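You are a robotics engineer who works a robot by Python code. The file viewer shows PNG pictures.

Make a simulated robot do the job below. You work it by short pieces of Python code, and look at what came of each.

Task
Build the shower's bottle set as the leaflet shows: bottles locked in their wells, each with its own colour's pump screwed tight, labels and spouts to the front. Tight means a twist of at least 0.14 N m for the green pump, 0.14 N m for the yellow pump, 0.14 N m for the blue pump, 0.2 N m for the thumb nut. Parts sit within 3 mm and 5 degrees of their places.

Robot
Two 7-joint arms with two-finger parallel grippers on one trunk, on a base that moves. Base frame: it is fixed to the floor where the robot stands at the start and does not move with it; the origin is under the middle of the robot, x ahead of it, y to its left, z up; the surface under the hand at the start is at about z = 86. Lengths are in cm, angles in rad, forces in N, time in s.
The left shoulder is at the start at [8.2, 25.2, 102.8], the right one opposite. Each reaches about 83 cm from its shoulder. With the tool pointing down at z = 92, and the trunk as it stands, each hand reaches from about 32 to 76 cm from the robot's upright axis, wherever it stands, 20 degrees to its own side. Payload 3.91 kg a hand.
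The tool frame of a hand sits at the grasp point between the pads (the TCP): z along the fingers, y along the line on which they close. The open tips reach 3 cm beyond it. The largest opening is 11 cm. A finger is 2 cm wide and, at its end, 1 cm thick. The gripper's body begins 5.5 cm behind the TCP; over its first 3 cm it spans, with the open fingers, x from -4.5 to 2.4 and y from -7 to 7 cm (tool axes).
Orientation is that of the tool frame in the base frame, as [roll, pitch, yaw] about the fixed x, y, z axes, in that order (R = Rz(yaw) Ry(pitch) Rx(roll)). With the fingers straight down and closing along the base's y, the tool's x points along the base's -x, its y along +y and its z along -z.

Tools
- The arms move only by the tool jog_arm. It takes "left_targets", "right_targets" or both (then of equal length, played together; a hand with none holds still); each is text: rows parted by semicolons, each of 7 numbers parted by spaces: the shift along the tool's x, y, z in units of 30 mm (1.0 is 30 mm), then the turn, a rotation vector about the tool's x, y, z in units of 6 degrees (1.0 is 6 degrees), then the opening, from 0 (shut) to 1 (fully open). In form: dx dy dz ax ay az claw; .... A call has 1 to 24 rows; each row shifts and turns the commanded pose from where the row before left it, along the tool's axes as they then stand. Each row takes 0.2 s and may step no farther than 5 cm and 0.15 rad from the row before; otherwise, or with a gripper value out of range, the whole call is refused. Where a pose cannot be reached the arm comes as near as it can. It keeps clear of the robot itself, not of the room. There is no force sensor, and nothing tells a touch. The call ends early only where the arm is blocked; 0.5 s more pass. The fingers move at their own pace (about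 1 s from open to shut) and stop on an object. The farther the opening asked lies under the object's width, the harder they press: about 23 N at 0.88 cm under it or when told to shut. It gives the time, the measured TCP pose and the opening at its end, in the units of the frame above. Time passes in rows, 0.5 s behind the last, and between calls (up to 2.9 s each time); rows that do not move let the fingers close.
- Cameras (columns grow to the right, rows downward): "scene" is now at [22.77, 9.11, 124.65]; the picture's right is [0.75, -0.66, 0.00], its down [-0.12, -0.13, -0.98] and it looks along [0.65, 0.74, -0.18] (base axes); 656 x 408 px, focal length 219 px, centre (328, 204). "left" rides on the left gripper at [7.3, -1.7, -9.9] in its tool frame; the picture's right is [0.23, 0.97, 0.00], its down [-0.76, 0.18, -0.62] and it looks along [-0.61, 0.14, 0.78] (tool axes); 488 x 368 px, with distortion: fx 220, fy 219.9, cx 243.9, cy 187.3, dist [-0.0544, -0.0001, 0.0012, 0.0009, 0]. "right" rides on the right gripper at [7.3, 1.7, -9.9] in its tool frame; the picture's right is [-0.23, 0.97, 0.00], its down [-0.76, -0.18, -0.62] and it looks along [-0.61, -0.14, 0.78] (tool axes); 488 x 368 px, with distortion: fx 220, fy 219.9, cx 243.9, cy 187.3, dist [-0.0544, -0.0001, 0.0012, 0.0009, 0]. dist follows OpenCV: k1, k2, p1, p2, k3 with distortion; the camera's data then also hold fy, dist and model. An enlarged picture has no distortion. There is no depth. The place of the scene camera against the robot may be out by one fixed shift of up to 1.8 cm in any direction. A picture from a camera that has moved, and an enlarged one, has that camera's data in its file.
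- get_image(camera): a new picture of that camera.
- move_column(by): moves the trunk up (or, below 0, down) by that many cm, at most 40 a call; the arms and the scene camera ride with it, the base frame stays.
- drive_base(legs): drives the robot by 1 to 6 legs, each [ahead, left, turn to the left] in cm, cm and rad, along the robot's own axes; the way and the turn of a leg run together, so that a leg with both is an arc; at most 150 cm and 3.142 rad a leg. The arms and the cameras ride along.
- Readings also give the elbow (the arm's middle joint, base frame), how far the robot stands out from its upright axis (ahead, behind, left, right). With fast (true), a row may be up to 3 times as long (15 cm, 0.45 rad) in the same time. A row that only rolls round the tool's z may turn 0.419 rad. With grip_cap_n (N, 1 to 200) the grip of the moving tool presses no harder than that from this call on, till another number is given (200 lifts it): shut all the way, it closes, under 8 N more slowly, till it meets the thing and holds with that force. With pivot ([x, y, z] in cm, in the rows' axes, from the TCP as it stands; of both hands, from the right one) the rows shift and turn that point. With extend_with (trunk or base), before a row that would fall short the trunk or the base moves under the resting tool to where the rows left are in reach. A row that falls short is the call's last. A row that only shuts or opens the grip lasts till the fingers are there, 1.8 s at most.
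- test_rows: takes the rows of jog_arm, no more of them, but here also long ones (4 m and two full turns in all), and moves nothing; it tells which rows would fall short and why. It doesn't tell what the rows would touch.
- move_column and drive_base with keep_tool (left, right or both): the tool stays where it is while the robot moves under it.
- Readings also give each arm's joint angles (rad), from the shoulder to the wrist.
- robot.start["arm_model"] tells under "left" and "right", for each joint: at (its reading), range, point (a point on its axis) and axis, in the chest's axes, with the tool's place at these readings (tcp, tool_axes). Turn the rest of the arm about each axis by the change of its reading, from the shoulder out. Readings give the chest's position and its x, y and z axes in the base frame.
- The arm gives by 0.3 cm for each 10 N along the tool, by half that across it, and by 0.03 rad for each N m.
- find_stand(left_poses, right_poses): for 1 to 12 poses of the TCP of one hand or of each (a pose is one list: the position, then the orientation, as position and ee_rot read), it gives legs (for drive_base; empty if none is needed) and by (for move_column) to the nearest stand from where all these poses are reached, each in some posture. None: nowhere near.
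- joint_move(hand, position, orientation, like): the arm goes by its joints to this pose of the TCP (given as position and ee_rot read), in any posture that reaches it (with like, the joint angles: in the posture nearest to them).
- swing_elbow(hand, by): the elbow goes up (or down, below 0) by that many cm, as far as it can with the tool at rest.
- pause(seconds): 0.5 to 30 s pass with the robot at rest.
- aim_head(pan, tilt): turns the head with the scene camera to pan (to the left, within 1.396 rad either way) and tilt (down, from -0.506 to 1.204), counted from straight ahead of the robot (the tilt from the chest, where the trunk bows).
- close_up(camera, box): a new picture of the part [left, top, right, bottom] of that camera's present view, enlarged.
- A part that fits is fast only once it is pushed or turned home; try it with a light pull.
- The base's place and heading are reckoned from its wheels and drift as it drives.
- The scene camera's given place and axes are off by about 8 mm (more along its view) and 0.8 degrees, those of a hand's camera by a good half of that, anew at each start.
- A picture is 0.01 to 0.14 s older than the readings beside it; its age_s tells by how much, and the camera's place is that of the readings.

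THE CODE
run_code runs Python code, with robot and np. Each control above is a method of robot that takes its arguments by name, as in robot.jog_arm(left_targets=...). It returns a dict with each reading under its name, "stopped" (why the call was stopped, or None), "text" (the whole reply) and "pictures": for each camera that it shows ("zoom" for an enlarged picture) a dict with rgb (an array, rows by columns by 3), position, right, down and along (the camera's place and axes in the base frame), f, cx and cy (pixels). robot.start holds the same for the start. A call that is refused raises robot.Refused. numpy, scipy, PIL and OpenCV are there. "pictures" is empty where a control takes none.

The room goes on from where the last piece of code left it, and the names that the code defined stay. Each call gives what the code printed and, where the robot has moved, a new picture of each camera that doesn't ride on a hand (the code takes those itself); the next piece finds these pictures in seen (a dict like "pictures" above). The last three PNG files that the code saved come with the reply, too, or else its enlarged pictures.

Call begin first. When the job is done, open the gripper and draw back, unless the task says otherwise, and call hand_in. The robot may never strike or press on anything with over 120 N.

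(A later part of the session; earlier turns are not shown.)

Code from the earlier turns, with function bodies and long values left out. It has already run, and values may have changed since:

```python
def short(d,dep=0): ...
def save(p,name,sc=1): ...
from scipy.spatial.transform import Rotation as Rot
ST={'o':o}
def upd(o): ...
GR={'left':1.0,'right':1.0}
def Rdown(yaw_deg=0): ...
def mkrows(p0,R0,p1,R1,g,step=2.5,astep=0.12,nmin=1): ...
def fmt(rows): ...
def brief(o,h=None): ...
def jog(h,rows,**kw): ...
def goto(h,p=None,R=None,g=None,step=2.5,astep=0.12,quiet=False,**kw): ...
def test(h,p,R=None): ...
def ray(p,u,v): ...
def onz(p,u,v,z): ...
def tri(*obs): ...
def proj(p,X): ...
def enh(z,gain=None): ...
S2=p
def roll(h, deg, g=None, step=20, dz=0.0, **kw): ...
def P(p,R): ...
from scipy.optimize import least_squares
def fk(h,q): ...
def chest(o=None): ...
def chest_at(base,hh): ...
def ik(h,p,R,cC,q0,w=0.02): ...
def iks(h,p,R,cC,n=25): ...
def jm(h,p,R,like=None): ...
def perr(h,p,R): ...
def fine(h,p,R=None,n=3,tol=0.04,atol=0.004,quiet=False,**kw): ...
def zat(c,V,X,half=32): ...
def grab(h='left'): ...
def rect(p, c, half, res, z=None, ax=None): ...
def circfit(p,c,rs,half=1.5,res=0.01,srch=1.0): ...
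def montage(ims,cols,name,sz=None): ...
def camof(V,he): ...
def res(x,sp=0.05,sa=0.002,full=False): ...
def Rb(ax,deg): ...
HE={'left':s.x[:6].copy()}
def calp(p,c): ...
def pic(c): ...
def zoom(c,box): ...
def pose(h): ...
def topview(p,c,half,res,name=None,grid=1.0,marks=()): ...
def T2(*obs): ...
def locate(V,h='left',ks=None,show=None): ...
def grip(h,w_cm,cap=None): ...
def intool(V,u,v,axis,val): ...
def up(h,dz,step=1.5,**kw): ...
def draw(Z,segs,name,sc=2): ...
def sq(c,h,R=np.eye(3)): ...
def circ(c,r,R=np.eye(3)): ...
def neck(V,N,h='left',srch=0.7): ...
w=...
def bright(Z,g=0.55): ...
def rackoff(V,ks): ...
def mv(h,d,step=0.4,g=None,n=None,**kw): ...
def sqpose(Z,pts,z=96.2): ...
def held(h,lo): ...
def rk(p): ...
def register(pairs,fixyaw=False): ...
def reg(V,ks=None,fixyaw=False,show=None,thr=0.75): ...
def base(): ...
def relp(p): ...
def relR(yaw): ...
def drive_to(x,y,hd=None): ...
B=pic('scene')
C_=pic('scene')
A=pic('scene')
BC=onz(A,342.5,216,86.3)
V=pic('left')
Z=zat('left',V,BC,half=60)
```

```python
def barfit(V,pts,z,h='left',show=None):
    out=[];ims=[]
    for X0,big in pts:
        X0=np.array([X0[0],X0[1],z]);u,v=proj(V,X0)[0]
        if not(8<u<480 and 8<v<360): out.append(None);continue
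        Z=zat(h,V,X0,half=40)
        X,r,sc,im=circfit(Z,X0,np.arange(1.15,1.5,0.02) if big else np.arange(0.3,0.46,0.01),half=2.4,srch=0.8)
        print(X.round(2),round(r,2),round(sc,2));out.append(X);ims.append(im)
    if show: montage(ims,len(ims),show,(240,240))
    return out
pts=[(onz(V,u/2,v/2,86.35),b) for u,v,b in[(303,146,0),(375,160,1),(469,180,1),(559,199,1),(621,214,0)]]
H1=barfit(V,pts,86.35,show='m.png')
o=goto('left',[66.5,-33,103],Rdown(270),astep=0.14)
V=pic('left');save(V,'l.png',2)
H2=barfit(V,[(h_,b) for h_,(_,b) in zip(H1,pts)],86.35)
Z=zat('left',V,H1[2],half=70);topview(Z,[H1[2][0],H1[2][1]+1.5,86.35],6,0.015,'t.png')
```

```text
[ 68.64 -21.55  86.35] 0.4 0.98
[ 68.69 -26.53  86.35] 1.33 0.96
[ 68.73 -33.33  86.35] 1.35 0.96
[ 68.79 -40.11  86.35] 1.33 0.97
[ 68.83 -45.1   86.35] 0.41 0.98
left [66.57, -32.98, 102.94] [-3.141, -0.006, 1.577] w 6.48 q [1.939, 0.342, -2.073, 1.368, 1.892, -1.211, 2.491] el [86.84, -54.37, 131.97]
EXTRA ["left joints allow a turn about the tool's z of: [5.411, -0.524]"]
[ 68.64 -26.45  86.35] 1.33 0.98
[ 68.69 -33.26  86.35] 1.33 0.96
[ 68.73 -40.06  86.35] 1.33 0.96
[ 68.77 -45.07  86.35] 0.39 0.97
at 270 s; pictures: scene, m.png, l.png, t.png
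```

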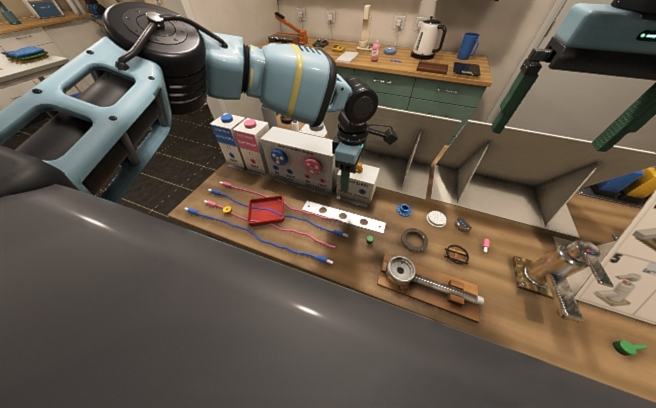

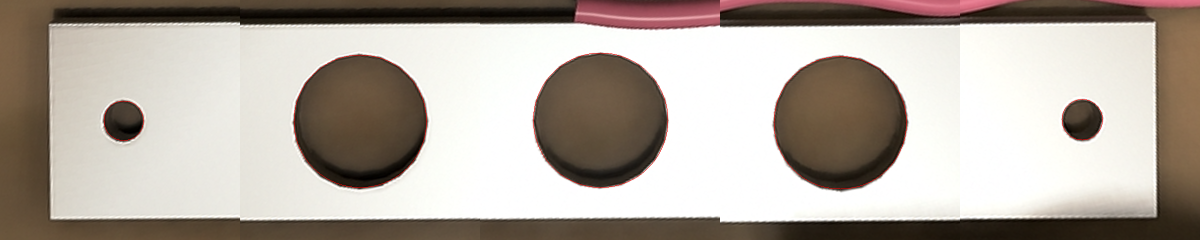

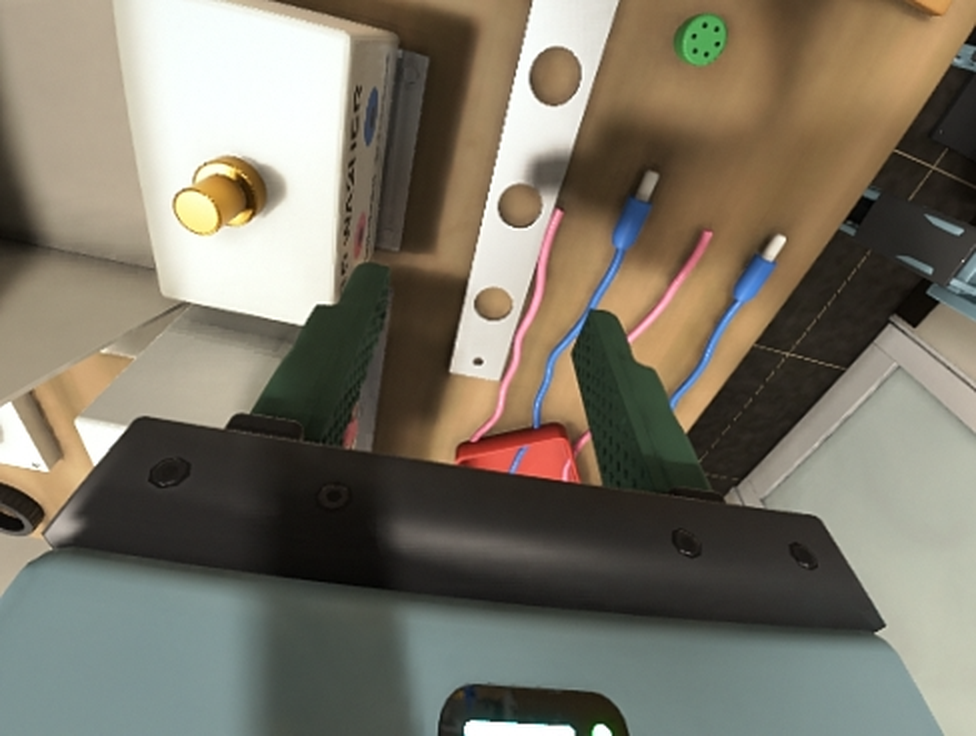

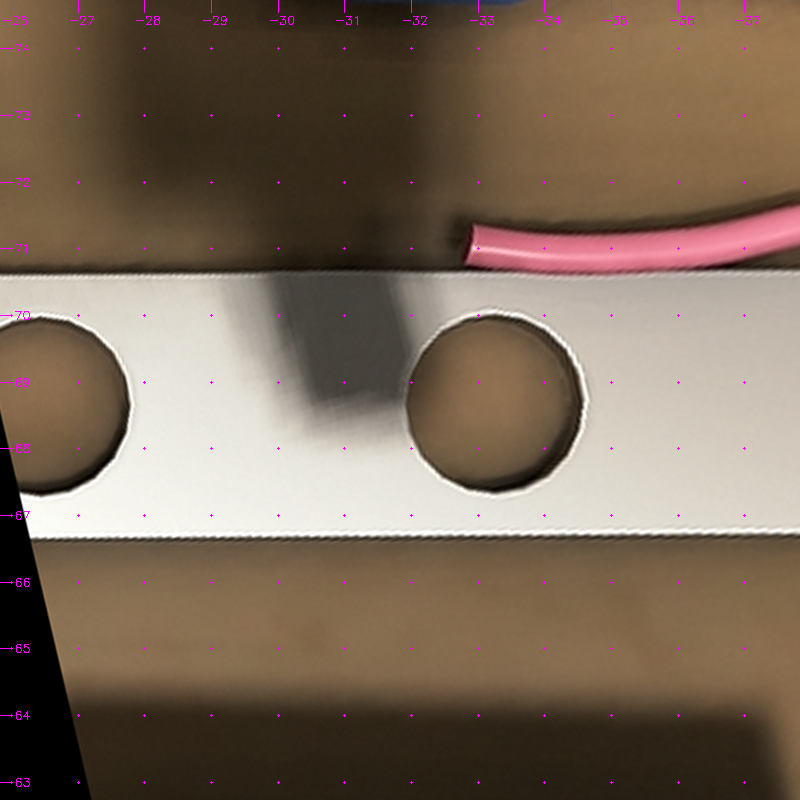

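```python
BAR=[h_.copy() for h_ in H1]
o=goto('left',[76,-45,106],Rdown(180),astep=0.14,quiet=True)
o=goto('left',[79,-68,100],Rdown(180))
V=pic('left');save(V,'l.png',2);Vn1=V
```

```text
left [79.01, -68.29, 99.7] [-3.14, -0.004, 0.004] w 6.48 q [1.993, 1.306, -2.131, 1.738, 1.602, -1.285, 0.412] el [107.13, -76.99, 127.52]
EXTRA ["left joints allow a turn about the tool's z of: [3.316, -2.443]"]
at 276 s; pictures: scene, l.png
```

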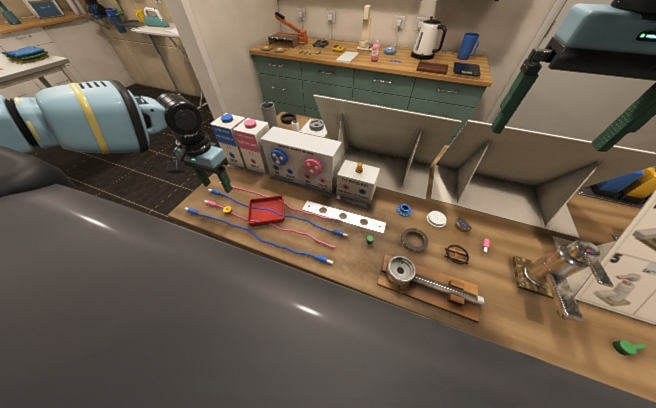

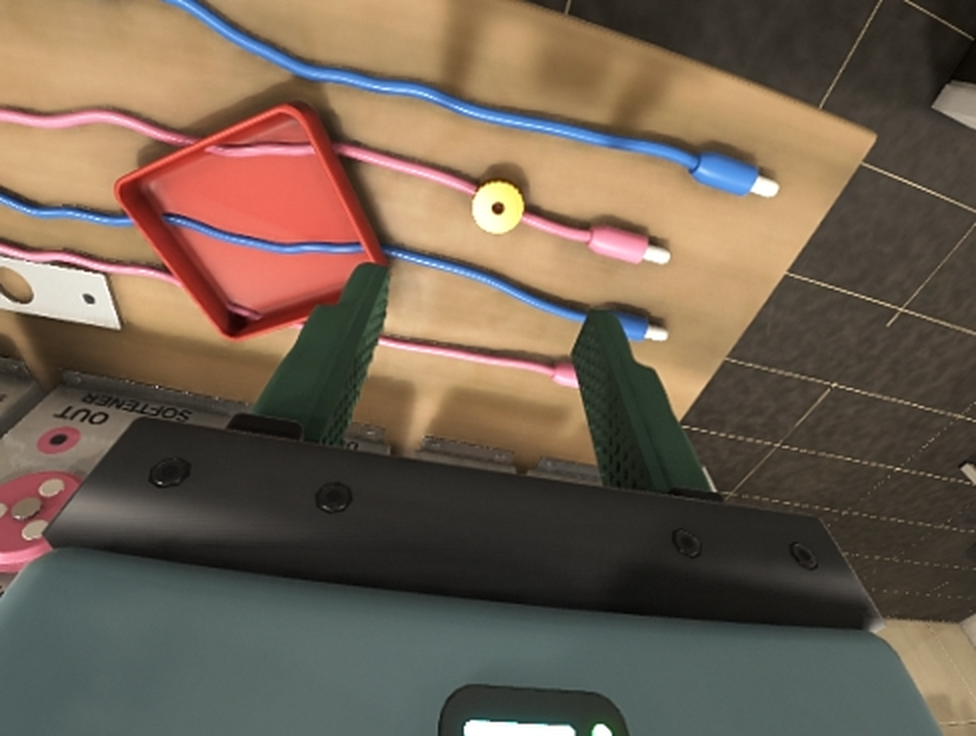

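```python
N0=onz(V,498/2,207/2,87.3);print(N0)
Zn1=zat('left',V,N0,half=32);save(Zn1,'z0.png',1.5)
o=goto('left',[N0[0]+1,N0[1]-2,95],Rdown(270),astep=0.14)
V=pic('left');Zn2=zat('left',V,N0,half=32);save(Zn2,'z1.png',1.5)
for Z in(Zn1,Zn2):
    for rs in(np.arange(0.2,0.4,0.01),np.arange(1.0,1.5,0.02)): print(circfit(Z,N0,rs,half=2.4,srch=0.9)[:3],Z['position'].round(1))
```

```text
[ 79.7989847  -68.50149409  87.3       ]
left [80.68, -70.3, 95.28] [-3.136, -0.002, 1.572] w 6.48 q [1.897, 1.346, -2.143, 1.717, 1.557, -1.176, 1.937] el [108.15, -77.63, 126.07]
EXTRA ["left joints allow a turn about the tool's z of: [4.887, -1.047]"]
(array([ 79.7339847 , -68.50649409,  87.3       ]), np.float64(0.34000000000000014), np.float64(0.9882260512851068)) [ 86.4 -66.5 109.6]
(array([ 79.7339847 , -68.50649409,  87.3       ]), np.float64(1.2400000000000002), np.float64(0.8910554086839806)) [ 86.4 -66.5 109.6]
(array([ 79.6639847 , -68.67649409,  87.3       ]), np.float64(0.34000000000000014), np.float64(0.9105802010963825)) [ 79.  -62.9 105.1]
(array([ 79.6539847 , -68.68649409,  87.3       ]), np.float64(1.2600000000000002), np.float64(0.5374639853185971)) [ 79.  -62.9 105.1]
at 278 s; pictures: scene, z0.png, z1.png
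```

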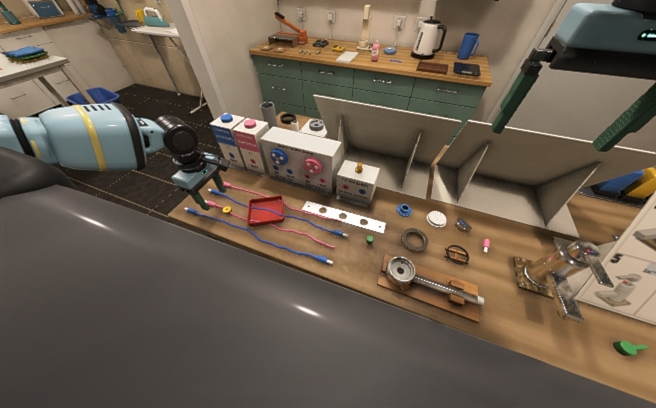

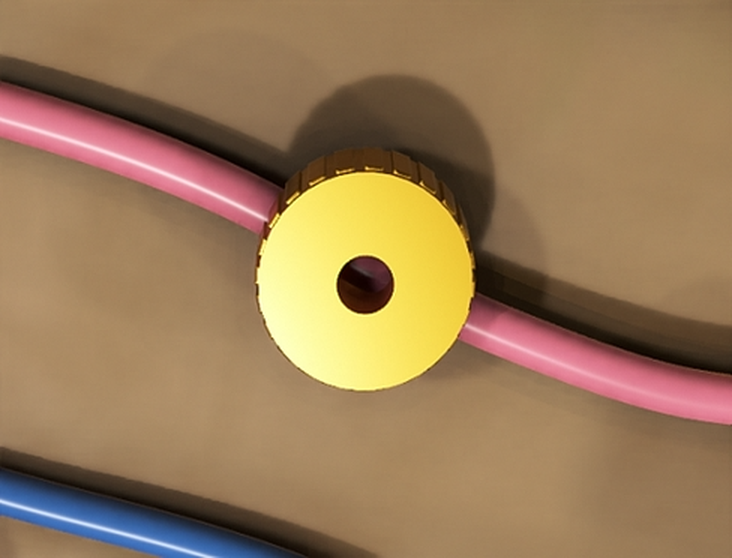

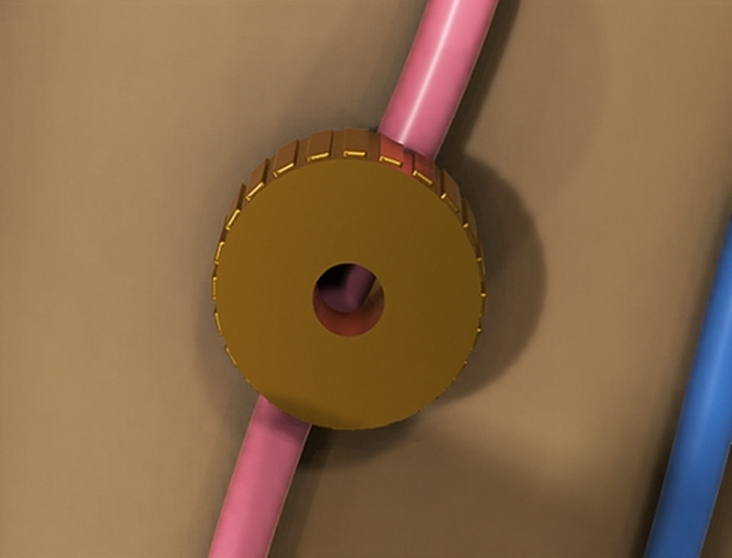

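```python
o=goto('left',[79,-65,108],Rdown(180),astep=0.14,quiet=True)
o=goto('left',relp([44,16,128]),relR(0),step=3,quiet=True)
drive_to(120,-82)
N0=np.array([79.7,-68.6,87.3])
o=goto('right',[N0[0],N0[1],104],Rdown(180),g=6/11,step=3)
V=pic('right');save(V,'r.png',1.5)
Z=zat('right',V,N0,half=40);save(Z,'z0.png',1.5)
```

```text
base [119.17  -81.85   -3.142] w 6.48 11.02
right [79.8, -68.66, 104.06] [3.141, -0.001, 0.001] w 5.98 q [2.018, 0.55, -2.025, 1.963, 1.717, -1.211, 1.325] el [89.65, -41.32, 133.5]
EXTRA ["right joints allow a turn about the tool's z of: [1.92, -4.189]"]
at 292 s; pictures: scene, r.png, z0.png
```

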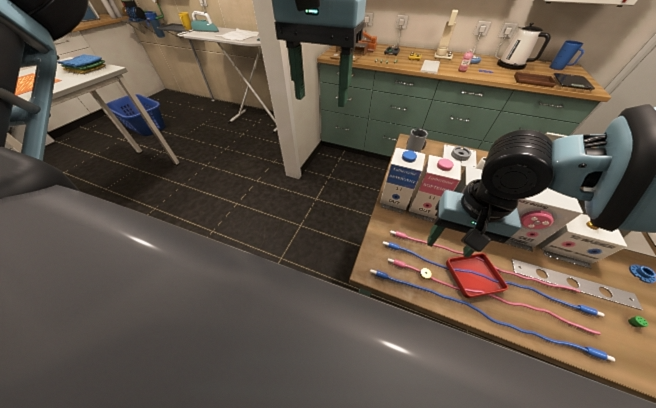

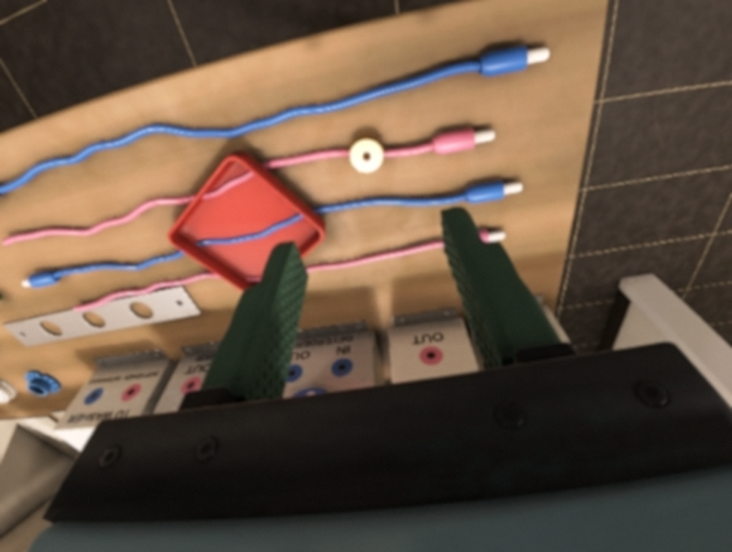

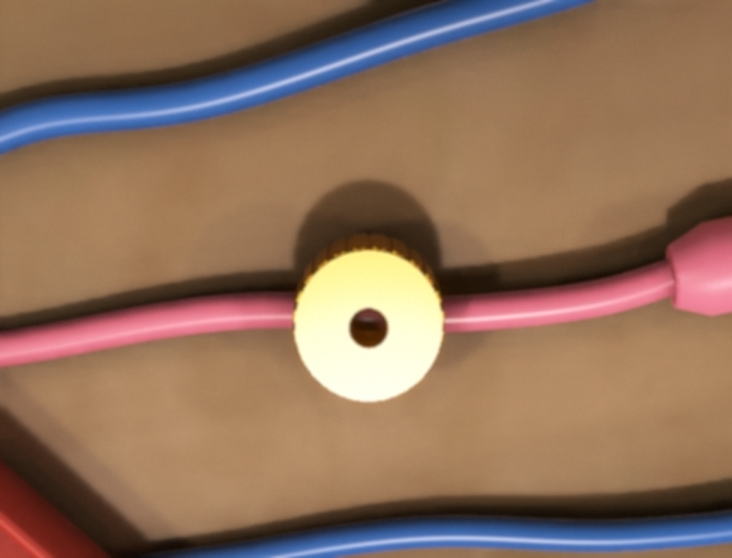

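```python
RO=[]
def rview():
    V=pic('right');Z=zat('right',V,N0,half=32)
    X,r,sc,im=circfit(Z,N0,np.arange(0.3,0.38,0.01),half=1.8,srch=1.2);print(X.round(2),round(r,2),round(sc,2),V['tcp'].round(2));RO.append((V,X,sc))
rview()
for z,yw,dx in[(104,90,0),(104,0,0),(94,0,0),(94,90,0),(94,180,0),(97,180,5),(94,260,0)]:
    o=goto('right',[N0[0]+dx,N0[1]+dx,z],Rdown(yw),astep=0.14,quiet=True);rview()
def f(x):
    r=[]
    for V,X,sc in RO:
        C=np.stack([V['right'],V['down'],V['along']],1);m=C.T@(X-V['position']);m=m[:2]/m[2]
        c,C2=camof(V,x[:6]);d=C2.T@(x[6:9]-c);r+=list((d[:2]/d[2]-m)*d[2]/0.08)
    return np.r_[r,x[:3]/0.3,x[3:6]/0.006,(x[8]-87.3)/0.05]
sr=least_squares(f,np.r_[np.zeros(6),N0]);print(sr.x.round(4),sr.fun.round(1))
```

```text
[ 78.98 -68.5   87.3 ] 0.34 1.0 [ 79.94 -68.7  104.1 ]
[ 79.44 -68.16  87.3 ] 0.35 1.0 [ 79.49 -68.57 103.91]
[ 79.53 -68.12  87.3 ] 0.35 0.99 [ 79.2  -68.57 104.12]
[ 79.62 -68.07  87.3 ] 0.35 0.99 [ 79.2  -68.52 104.02]
[ 79.4  -67.88  87.3 ] 0.35 1.0 [ 79.82 -68.72  94.02]
[ 78.78 -68.6   87.3 ] 0.35 1.0 [ 79.73 -68.47  94.14]
[ 79.36 -67.46  87.3 ] 0.3 0.31 [ 84.49 -63.93  96.89]
[ 79.32 -69.1   87.3 ] 0.36 0.91 [ 79.86 -68.23  94.05]
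[-2.30800e-01 -4.13200e-01 -1.28820e+00 -1.49000e-02  1.20000e-02
 -8.60000e-03  7.93490e+01 -6.84503e+01  8.72791e+01] [-1.8  1.1  0.1  1.9 -0.6  1.1 -0.  -0.2 -0.9 -1.5 -3.2 -1.3  8.7  1.
 -2.4 -2.3 -0.8 -1.4 -4.3 -2.5  2.  -1.4 -0.4]
at 305 s; pictures: scene, 628_zoom.png, 632_zoom.png, 636_zoom.png
```

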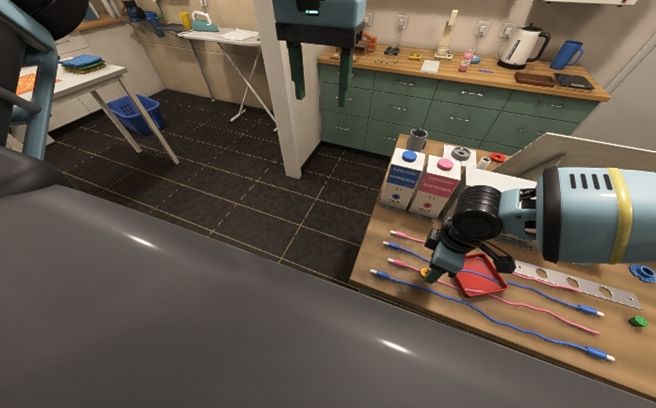

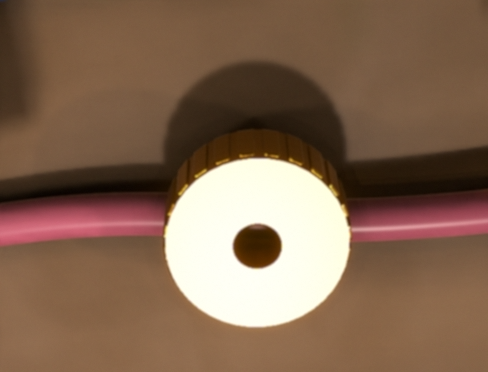

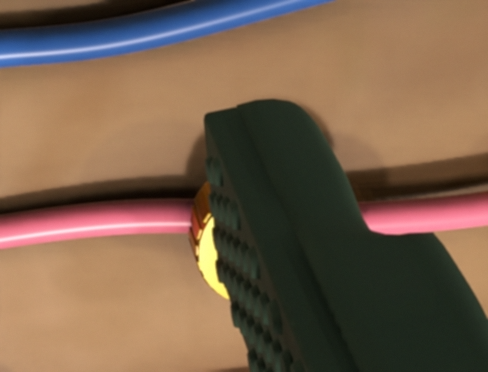

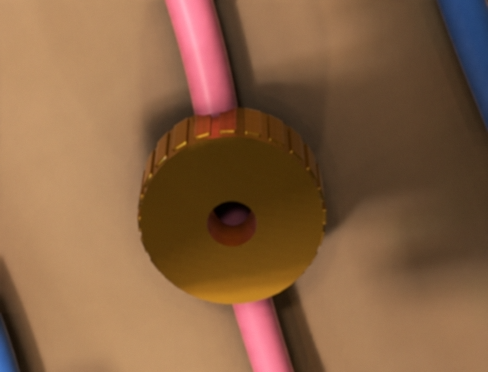

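```python
RO=[r for r in RO if r[2]>0.75]
sr=least_squares(f,np.r_[np.zeros(6),N0]);print(sr.x.round(4),sr.fun.round(1))
HE['right']=sr.x[:6].copy()
def jog(h,rows,**kw):
    for i in range(0,len(rows),24):
        o=upd(robot.jog_arm(**{h+'_targets':fmt(rows[i:i+24])},**kw))
        ex=[l for l in o['text'].split('\n') if not any(l.startswith(s) for s in ('time','left_','right_','trunk','robot x','stands','chest','head','left joints allow','right joints allow'))]
        if ex: print('!!',ex)
        if o.get('stopped') or ex: break
    GR[h]=rows[-1][6]
    return o
def brief(o,h=None):
    for hh in ([h] if h else ['left','right']):
        print(hh,o[hh+'_position'],o[hh+'_ee_rot'],'w',o[hh+'_grip_width'],'q',o[hh+'_joint angles'])
V=pic('right');Z=zat('right',V,N0,half=32)
X,r,sc,im=circfit(Z,N0,np.arange(0.3,0.38,0.01),half=1.8,srch=1.2);print(X,V['tcp'])
Z=zoom('right',(150,90,370,250))
hw=ST['o']['right_grip_width']/2
draw(bright(Z),[(np.array([w([1,s_*hw,-2]),w([1,s_*hw,2.8]),w([-1,s_*hw,2.8]),w([-1,s_*hw,-2])]),(255,0,0)) for s_ in(1,-1)],'z0.png')
```

```text
[-1.74400e-01 -5.49600e-01  1.29300e-01 -1.40000e-03  1.80000e-03
  1.80000e-03  7.94147e+01 -6.85375e+01  8.73126e+01] [ 0.6  0.3  0.6  0.9 -0.4  0.6  0.2 -0.7 -0.2 -1.  -0.8 -0.7 -0.1  0.1
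 -0.6 -1.8  0.4 -0.2  0.3  0.3  0.3]
[ 79.415 -68.535  87.3  ] [ 79.85706708 -68.22801245  94.04749959]
at 305 s; pictures: z0.png
```

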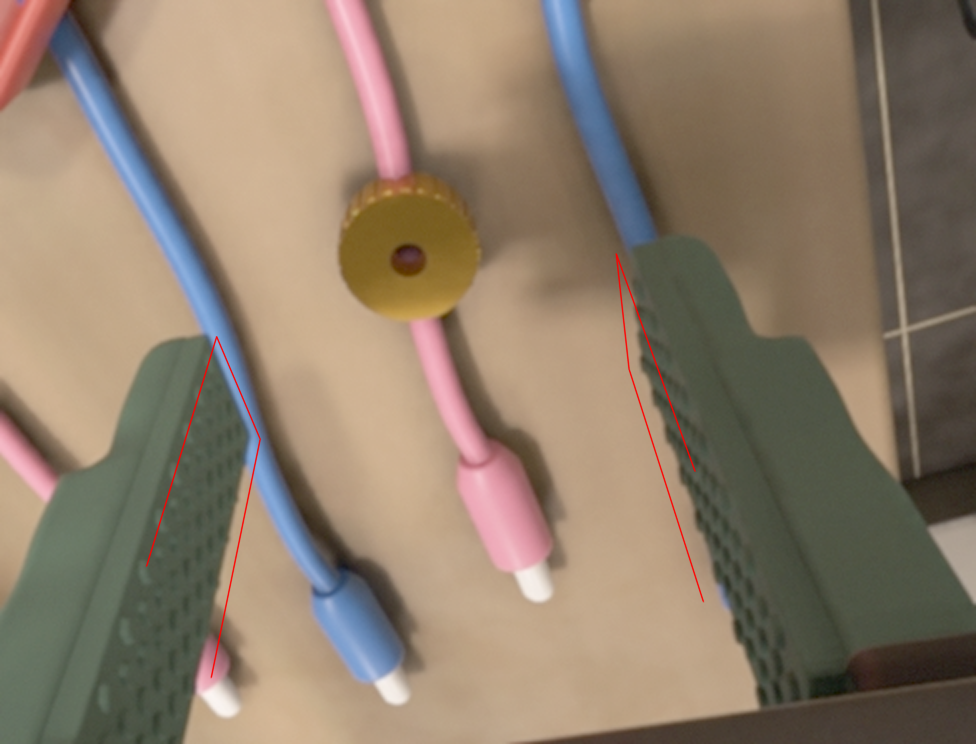

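```python
he_old=HE.pop('right');Zu=zoom('right',(150,90,370,250))
FP=[((210,336),(0.95,-hw,2.8)),((635,246),(0.95,hw,2.8)),((253,428),(-0.92,-hw,2.78))]
def f2(x):
    r=list(f(x));c,C2=camof(Zu,x[:6])
    for (u,v),pt in FP:
        m=np.array([(u/2-Zu['cx'])/Zu['f'],(v/2-Zu['cy'])/Zu['f']]);d=C2.T@(Zu['tcp']+Zu['R']@np.array(pt)-c);r+=list((d[:2]/d[2]-m)*d[2]/0.04)
    return np.array(r)
sr=least_squares(f2,sr.x);print(sr.x.round(4),sr.fun.round(1));HE['right']=sr.x[:6].copy()
def nut(h,N0,srch=1.0):
    V=pic(h);Z=zat(h,V,N0,half=32)
    X,r,sc,im=circfit(Z,N0,np.arange(0.31,0.38,0.01),half=1.8,srch=srch)
    print('nut',X.round(2),round(r,2),round(sc,2),'in tool',(V['R'].T@(X-V['tcp'])).round(2),'tcp',V['tcp'].round(2));return X
X=nut('right',N0)
o=goto('right',[X[0],X[1],91.2],Rdown(255),g=4.0/11,step=1.0);X=nut('right',X)
o=goto('right',[X[0],X[1],89.25],Rdown(255),step=0.5);X=nut('right',X)
V=pic('right');save(zat('right',V,X,half=60),'z0.png',1.5)
S=pic('scene');save(zat('scene',S,X,half=20),'z1.png',1.2)
```

```text
[-2.95200e-01 -4.00100e-01  7.05600e-01  9.00000e-03  6.90000e-03
  2.00000e-04  7.94225e+01 -6.85018e+01  8.73589e+01] [ 0.2 -0.3  0.8  0.5 -0.1  0.2  0.5 -1.   0.6 -1.4 -0.6 -1.4  0.3 -1.
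 -1.  -1.3  2.4  1.5  1.2  0.   1.2  0.8 -1.1 -2.3  0.5  0.5  2.6]
nut [ 79.36 -68.6   87.3 ] 0.34 0.89 in tool [-0.48 -0.42  6.75] tcp [ 79.86 -68.23  94.05]
right [79.25, -68.72, 91.04] [-3.139, 0.002, 1.312] w 3.97 q [1.801, 0.452, -2.185, 1.827, 1.503, -0.993, 0.056]
nut [ 79.32 -68.78  87.3 ] 0.34 0.98 in tool [-0.02  0.02  3.81] tcp [ 79.32 -68.75  91.11]
right [79.26, -68.7, 89.15] [-3.141, 0.002, 1.31] w 3.97 q [1.773, 0.431, -2.211, 1.798, 1.484, -0.958, 0.059]
nut [ 79.31 -68.84  87.3 ] 0.34 0.99 in tool [-0.04  0.03  1.95] tcp [ 79.29 -68.79  89.25]
at 307 s; pictures: scene, z0.png, z1.png
```

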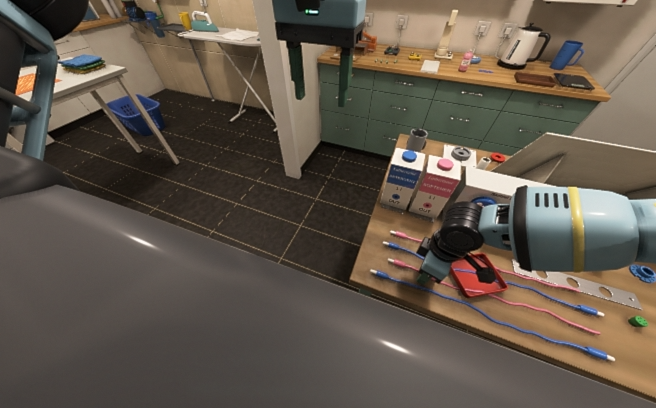

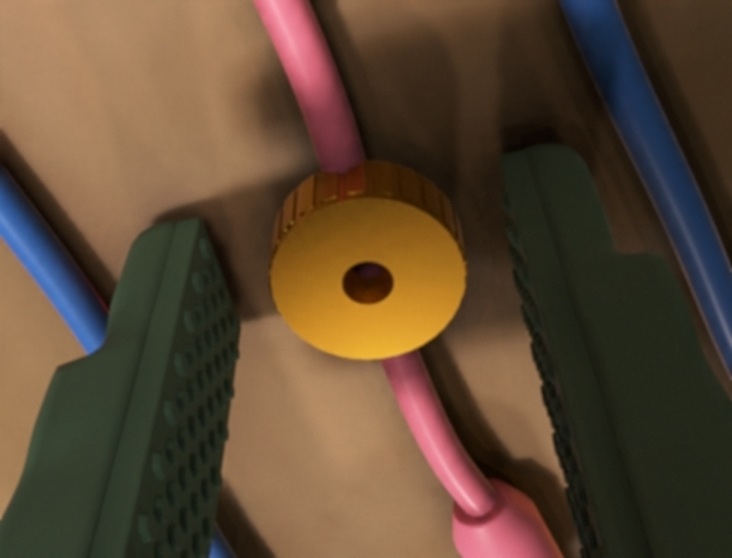

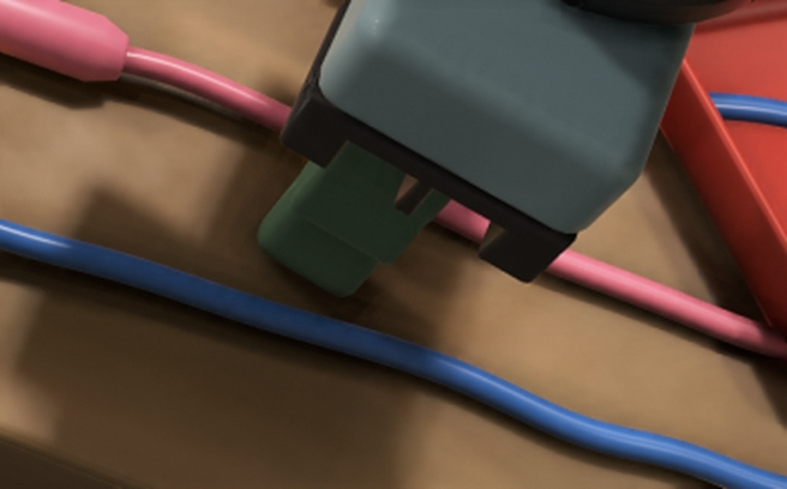

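```python
o=mv('right',[0,0,-0.12]);o=grip('right',0)
X=nut('right',X);V=pic('right');NT=V['R'].T@(X-V['tcp'])
o=up('right',1.2,0.4);V=pic('right');X=nut('right',w(NT));print(o['right_grip_width'])
o=mv('right',[-3,0,0],1.5);o=mv('right',[3,0,0],1.5);V=pic('right');X=nut('right',w(NT));print(o['right_grip_width'])
save(zat('right',V,X,half=60),'z0.png',1.5)
```

```text
width 2.39 None
nut [ 79.25 -68.73  87.3 ] 0.34 0.99 in tool [ 0.03 -0.07  1.84] tcp [ 79.31 -68.78  89.14]
nut [ 79.22 -68.77  88.6 ] 0.34 0.99 in tool [ 0.03 -0.07  1.84] tcp [ 79.28 -68.81  90.45]
2.39
nut [ 79.17 -68.53  88.59] 0.34 0.99 in tool [ 0.04 -0.07  1.84] tcp [ 79.24 -68.59  90.44]
2.39
at 311 s; pictures: scene, z0.png
```

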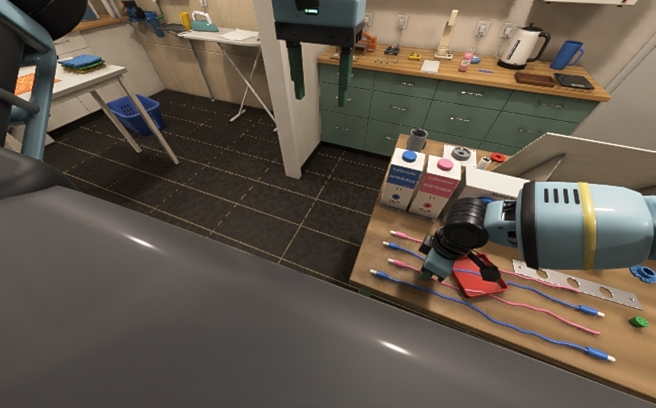

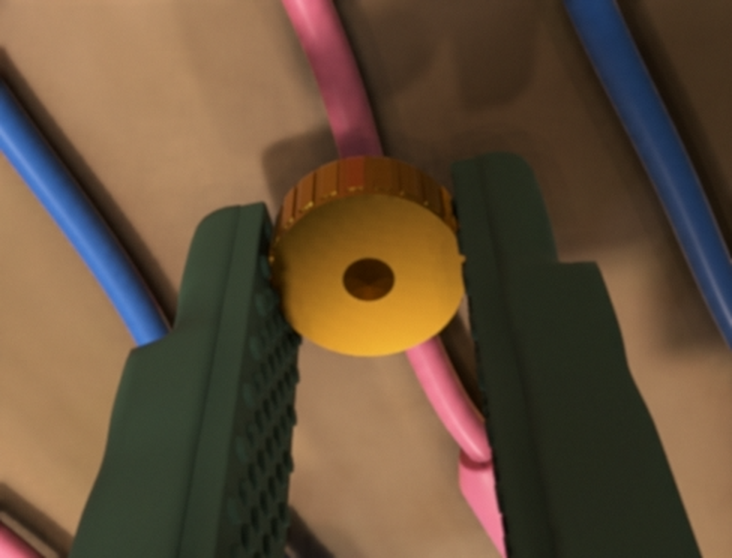

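```python
o=up('right',12,2);held('right',2.2)
o=goto('right',relp([44,-16,128]),relR(0),step=2.5,astep=0.1);held('right',2.2)
drive_to(117,-19);held('right',2.2)
o=goto('left',[70,-33,110],Rdown(180),g=5.6/11,step=3,quiet=True)
o=goto('left',[68.7,-31.6,98],Rdown(270.4),astep=0.14)
V=pic('left');save(V,'l.png',1.5)
H2=barfit(V,[(h_,b) for h_,(_,b) in zip(BAR,pts)],86.35,show='m.png')
```

```text
right [75.08, -66.05, 127.93] [-3.14, -0.001, 0.0] w 2.39 q [2.464, 0.501, -2.007, 1.587, 2.218, -1.555, 0.932]
base [117.15  -19.27    3.137] w 6.48 2.39
left [68.87, -31.6, 97.91] [-3.136, -0.002, 1.575] w 5.57 q [1.859, 0.41, -2.053, 1.562, 1.717, -1.15, 2.67]
[ 68.28 -26.28  86.35] 1.33 0.98
[ 68.31 -33.08  86.35] 1.33 0.97
[ 68.34 -39.9   86.35] 1.33 0.96
[ 68.36 -44.91  86.35] 0.39 0.96
at 327 s; pictures: scene, l.png, m.png
```

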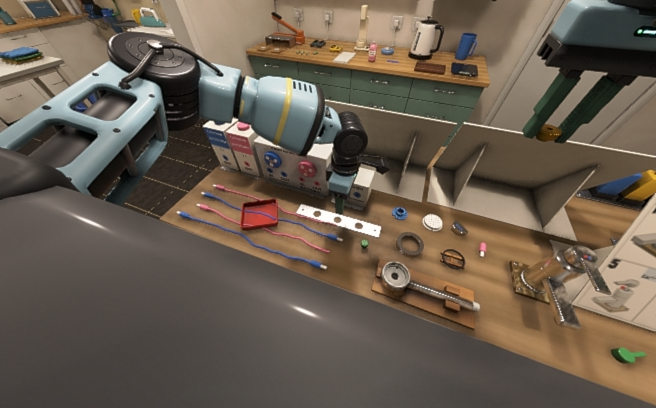

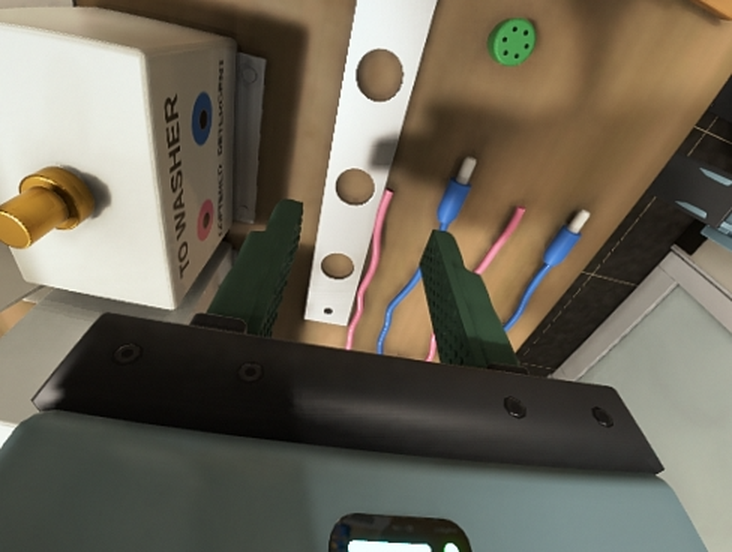

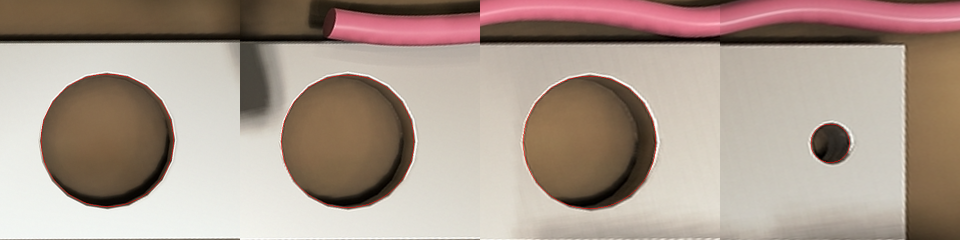

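```python
BAR=[None]+[h_.copy() for h_ in H2]
o=goto('left',[68.30,-31.5,91.5],Rdown(270.25),step=1.2)
V=pic('left');H=barfit(V,[(BAR[1],1),(BAR[2],1)],86.35)
o=goto('left',[H[1][0]-0.01,H[1][1]+1.55,89.5],Rdown(270.25),step=0.6)
for i in range(4):
    V=pic('left');H=barfit(V,[(BAR[1],1),(BAR[2],1)],86.35);print('tcp',V['tcp'].round(2),'pitch',np.linalg.norm(H[0]-H[1]).round(3),[(V['R'].T@(h_-V['tcp'])).round(2) for h_ in H],Rot.from_matrix(V['R']@Rdown(270.25).T).as_rotvec().round(4))
    if i==3 or V['tcp'][2]<88.85:break
    o=mv('left',[0,0,-0.25])
save(zat('left',V,w([0,0,3]),half=90),'z0.png',2)
```

```text
Traceback (most recent call last):
  File "code72", line 2, in <module>
    BAR=[None]+[h_.copy() for h_ in H2]
                ^^^^^^^
AttributeError: 'NoneType' object has no attribute 'copy'
at 327 s; pictures: none, as the robot has not moved
```

```python
BAR=H2
o=goto('left',[68.30,-31.5,91.5],Rdown(270.25),step=1.2)
V=pic('left');H=barfit(V,[(BAR[1],1),(BAR[2],1)],86.35)
o=goto('left',[H[1][0]-0.01,H[1][1]+1.55,89.5],Rdown(270.25),step=0.6)
for i in range(4):
    V=pic('left');H=barfit(V,[(BAR[1],1),(BAR[2],1)],86.35);print('tcp',V['tcp'].round(2),'pitch',np.linalg.norm(H[0]-H[1]).round(3),[(V['R'].T@(h_-V['tcp'])).round(2) for h_ in H],Rot.from_matrix(V['R']@Rdown(270.25).T).as_rotvec().round(4))
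    if i==3 or V['tcp'][2]<88.85:break
    o=mv('left',[0,0,-0.25])
save(zat('left',V,w([0,0,3]),half=90),'z0.png',2)
```

```text
left [68.36, -31.54, 91.58] [3.139, -0.004, 1.573] w 5.57 q [1.735, 0.365, -2.091, 1.454, 1.67, -1.065, 2.635]
[ 68.38 -26.17  86.35] 1.33 0.97
[ 68.4  -33.01  86.35] 1.33 0.96
left [68.31, -31.56, 89.26] [-3.138, -0.001, 1.576] w 5.57 q [1.691, 0.346, -2.098, 1.419, 1.639, -1.038, 2.641]
[ 68.36 -26.2   86.35] 1.33 0.97
[ 68.41 -33.    86.35] 1.33 0.96
tcp [ 68.36 -31.37  89.34] pitch 6.798 [array([5.17, 0.04, 3.  ]), array([-1.63,  0.05,  2.99])] [0.0015 0.0033 0.0027]
[ 68.24 -26.11  86.35] 1.31 0.97
[ 68.27 -32.81  86.35] 1.31 0.96
tcp [ 68.25 -31.35  88.94] pitch 6.698 [array([5.23, 0.02, 2.61]), array([-1.47,  0.02,  2.59])] [0.0033 0.0033 0.0002]
[ 68.27 -26.07  86.35] 1.33 0.97
[ 68.31 -32.89  86.35] 1.33 0.97
tcp [ 68.26 -31.26  89.02] pitch 6.818 [array([5.19, 0.05, 2.68]), array([-1.63,  0.05,  2.67])] [0.0017 0.0045 0.0016]
[ 68.25 -26.17  86.35] 1.33 0.97
[ 68.3  -32.97  86.35] 1.33 0.96
tcp [ 68.24 -31.36  88.99] pitch 6.798 [array([5.19, 0.04, 2.64]), array([-1.61,  0.05,  2.64])] [ 0.0002 -0.0001  0.002 ]
at 331 s; pictures: scene, z0.png
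```

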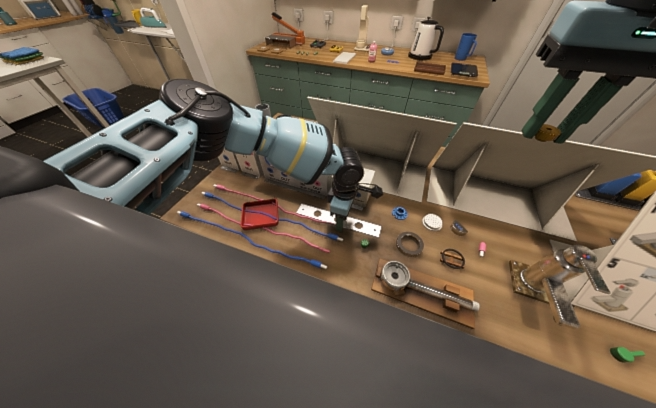

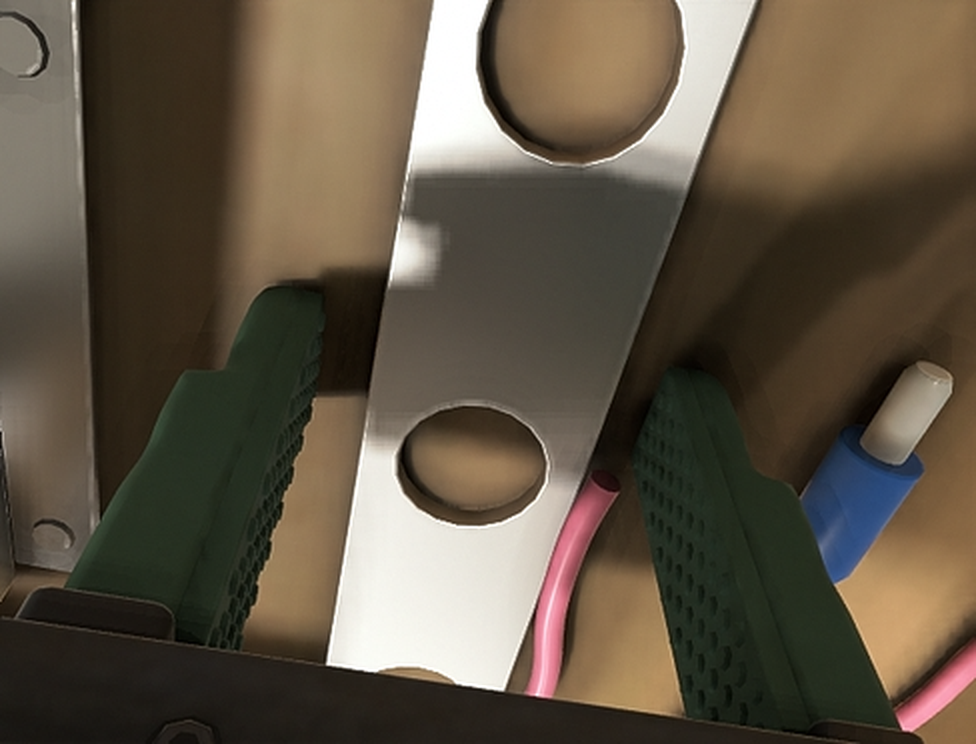

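```python
def barhand(show=None):
    global V
    V=pic('left');out=[]
    for xt in(5.19,-1.61):
        X0=w([xt,0,2.65]);Z=zat('left',V,X0,half=45)
        # fit in the tool frame
        Zt=dict(Z);Rd=Rdown(0)@V['R'].T
        for k in('right','down','along'):Zt[k]=Rd@Z[k]
        Zt['position']=Rd@(Z['position']-V['tcp'])
        X,r,sc,im=circfit(Zt,Rdown(0)@np.array([xt,0,2.65]),np.arange(1.2,1.5,0.01),half=2.4,srch=0.8,res=0.0075)
        out.append((Rdown(0).T@X,r,sc))
    print('bar in tool',[(X.round(2),round(r,3),round(sc,2)) for X,r,sc in out],'tcp',V['tcp'].round(2),'w',ST['o']['left_grip_width']);return out
o=mv('left',[0,0,0.3]);barhand()
o=grip('left',0);barhand()
o=up('left',0.9,0.3);barhand()
o=upd(robot.pause(seconds=2));barhand()
save(zat('left',V,w([0,0,3]),half=90),'z0.png',2)
S=pic('scene');save(zat('scene',S,w([-1.6,0,3]),half=34),'z1.png',1.5)
```

```text
bar in tool [(array([5.19, 0.05, 2.65]), np.float64(1.33), np.float64(0.97)), (array([-1.63,  0.05,  2.65]), np.float64(1.33), np.float64(0.97))] tcp [ 68.24 -31.36  88.99] w 5.6
width 3.97 None
bar in tool [(array([ 5.16, -0.02,  2.65]), np.float64(1.33), np.float64(0.97)), (array([-1.64, -0.  ,  2.65]), np.float64(1.32), np.float64(0.96))] tcp [ 68.27 -31.33  89.  ] w 3.97
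bar in tool [(array([ 5.16, -0.03,  2.65]), np.float64(1.34), np.float64(0.94)), (array([-1.64,  0.  ,  2.65]), np.float64(1.33), np.float64(0.93))] tcp [ 68.09 -31.48  89.74] w 3.97
bar in tool [(array([ 5.16, -0.03,  2.65]), np.float64(1.34), np.float64(0.94)), (array([-1.64,  0.  ,  2.65]), np.float64(1.33), np.float64(0.93))] tcp [ 68.26 -31.5   89.74] w 3.97
at 335 s; pictures: scene, z0.png, z1.png
```

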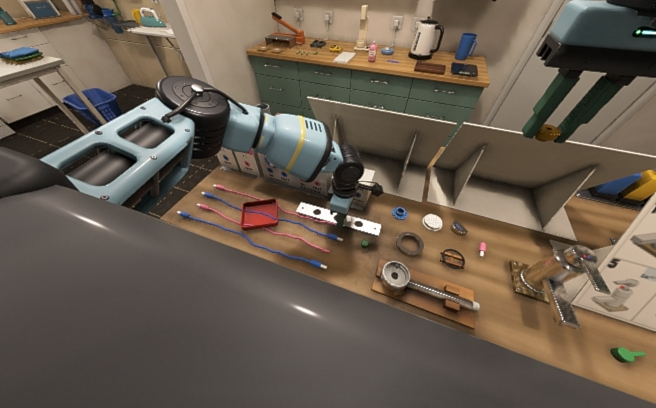

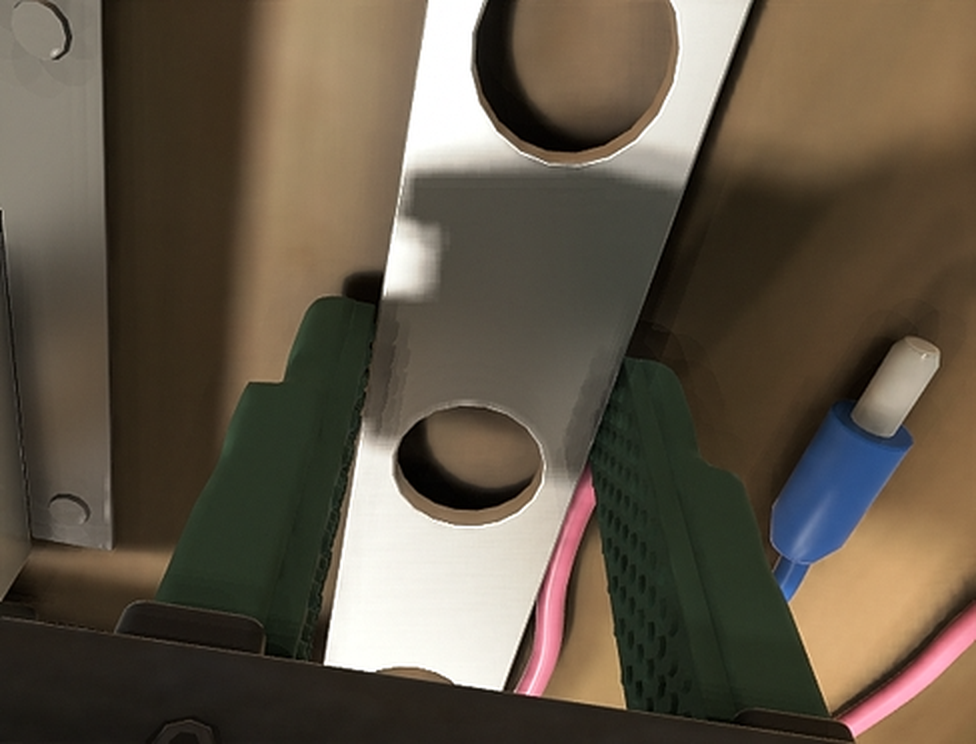

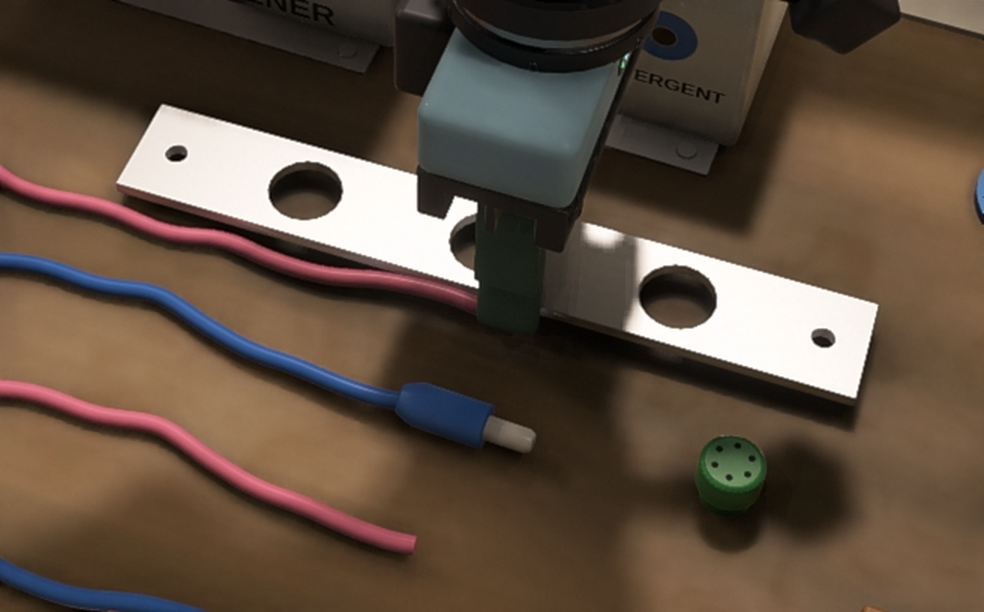

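```python
o=up('left',0.8,0.4)
o=mv('left',[-1.5,0,0],1.5);o=mv('left',[1.5,0,0],1.5);o=mv('left',[0,-1.5,0],1.5);o=mv('left',[0,1.5,0],1.5)
o=mv('left',[0,0,2],2);o=mv('left',[0,0,-2],2)
b=barhand()
if abs(b[0][0][0]-5.16)<0.05 and abs(b[0][1]-1.335)<0.025:
    o=goto('left',[70,-31.5,108],step=1.5,quiet=True);barhand();held('left',3.8)
    o=goto('left',relp([44,16,126]),relR(90),step=1.5);barhand();print(o['stands out'])
```

```text
bar in tool [(array([ 5.16, -0.03,  2.65]), np.float64(1.34), np.float64(0.94)), (array([-1.64, -0.  ,  2.65]), np.float64(1.33), np.float64(0.88))] tcp [ 68.2  -31.46  90.51] w 3.97
bar in tool [(array([ 5.16, -0.03,  2.65]), np.float64(1.34), np.float64(0.96)), (array([-1.61, -0.02,  2.65]), np.float64(1.35), np.float64(0.88))] tcp [ 70.25 -31.56 108.14] w 3.97
left [73.13, -35.09, 125.84] [-3.141, -0.003, 1.565] w 3.97 q [2.302, 0.565, -1.822, 1.637, 2.072, -1.623, 2.592]
bar in tool [(array([ 5.17, -0.03,  2.65]), np.float64(1.34), np.float64(0.95)), (array([-1.61, -0.01,  2.65]), np.float64(1.34), np.float64(0.88))] tcp [ 72.88 -34.96 125.86] w 3.97
[49.4, 28.0, 47.9, 46.5]
at 346 s; pictures: scene, 762_zoom.png, 766_zoom.png, 767_zoom.png
```

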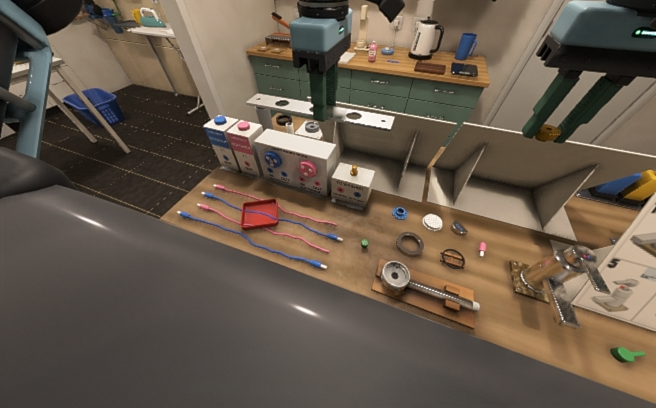

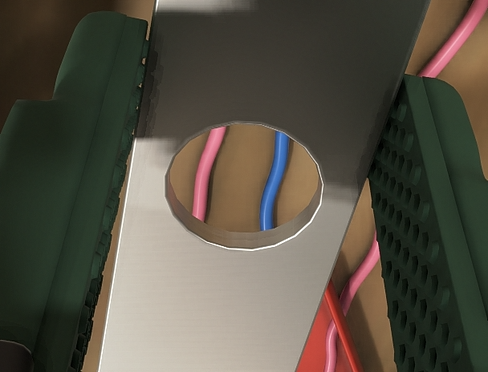

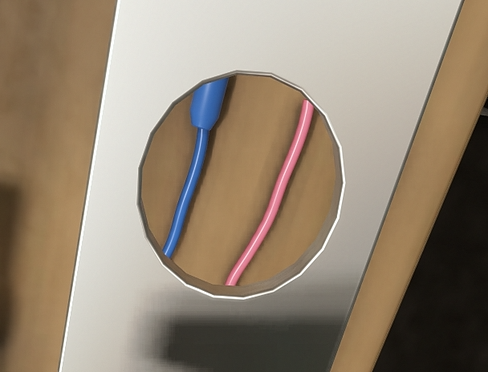

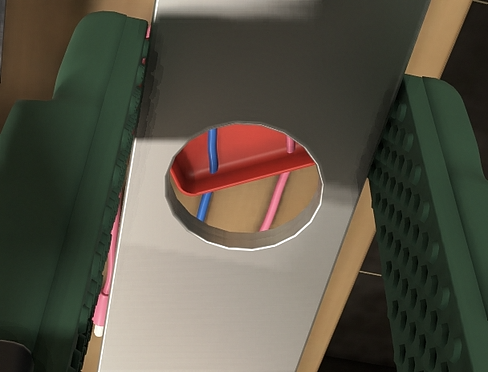

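```python
def both(): held('left',3.8);held('right',2.2)
o=upd(robot.aim_head(pan=0.0,tilt=0.8))
drive_to(119,30,180);both();barhand()
drive_to(119,77,180);both()
drive_to(119,77,-90);both()
drive_to(119,98);both();barhand()
C_=pic('scene');save(C_,'s1.png',1.5)
```

```text
base [118.91   29.92    3.136] w 3.97 2.39
bar in tool [(array([ 5.16, -0.02,  2.65]), np.float64(1.34), np.float64(0.97)), (array([-1.64, -0.02,  2.65]), np.float64(1.34), np.float64(0.87))] tcp [ 74.98  14.42 125.93] w 3.97
base [118.91   77.04   -3.135] w 3.97 2.39
base [118.94   77.14   -1.596] w 3.97 2.39
base [118.78   98.36   -1.603] w 3.97 2.39
bar in tool [(array([ 5.16, -0.01,  2.65]), np.float64(1.32), np.float64(0.96)), (array([-1.64, -0.01,  2.65]), np.float64(1.32), np.float64(0.8))] tcp [133.53  54.11 125.75] w 3.97
at 363 s; pictures: scene, s1.png
```

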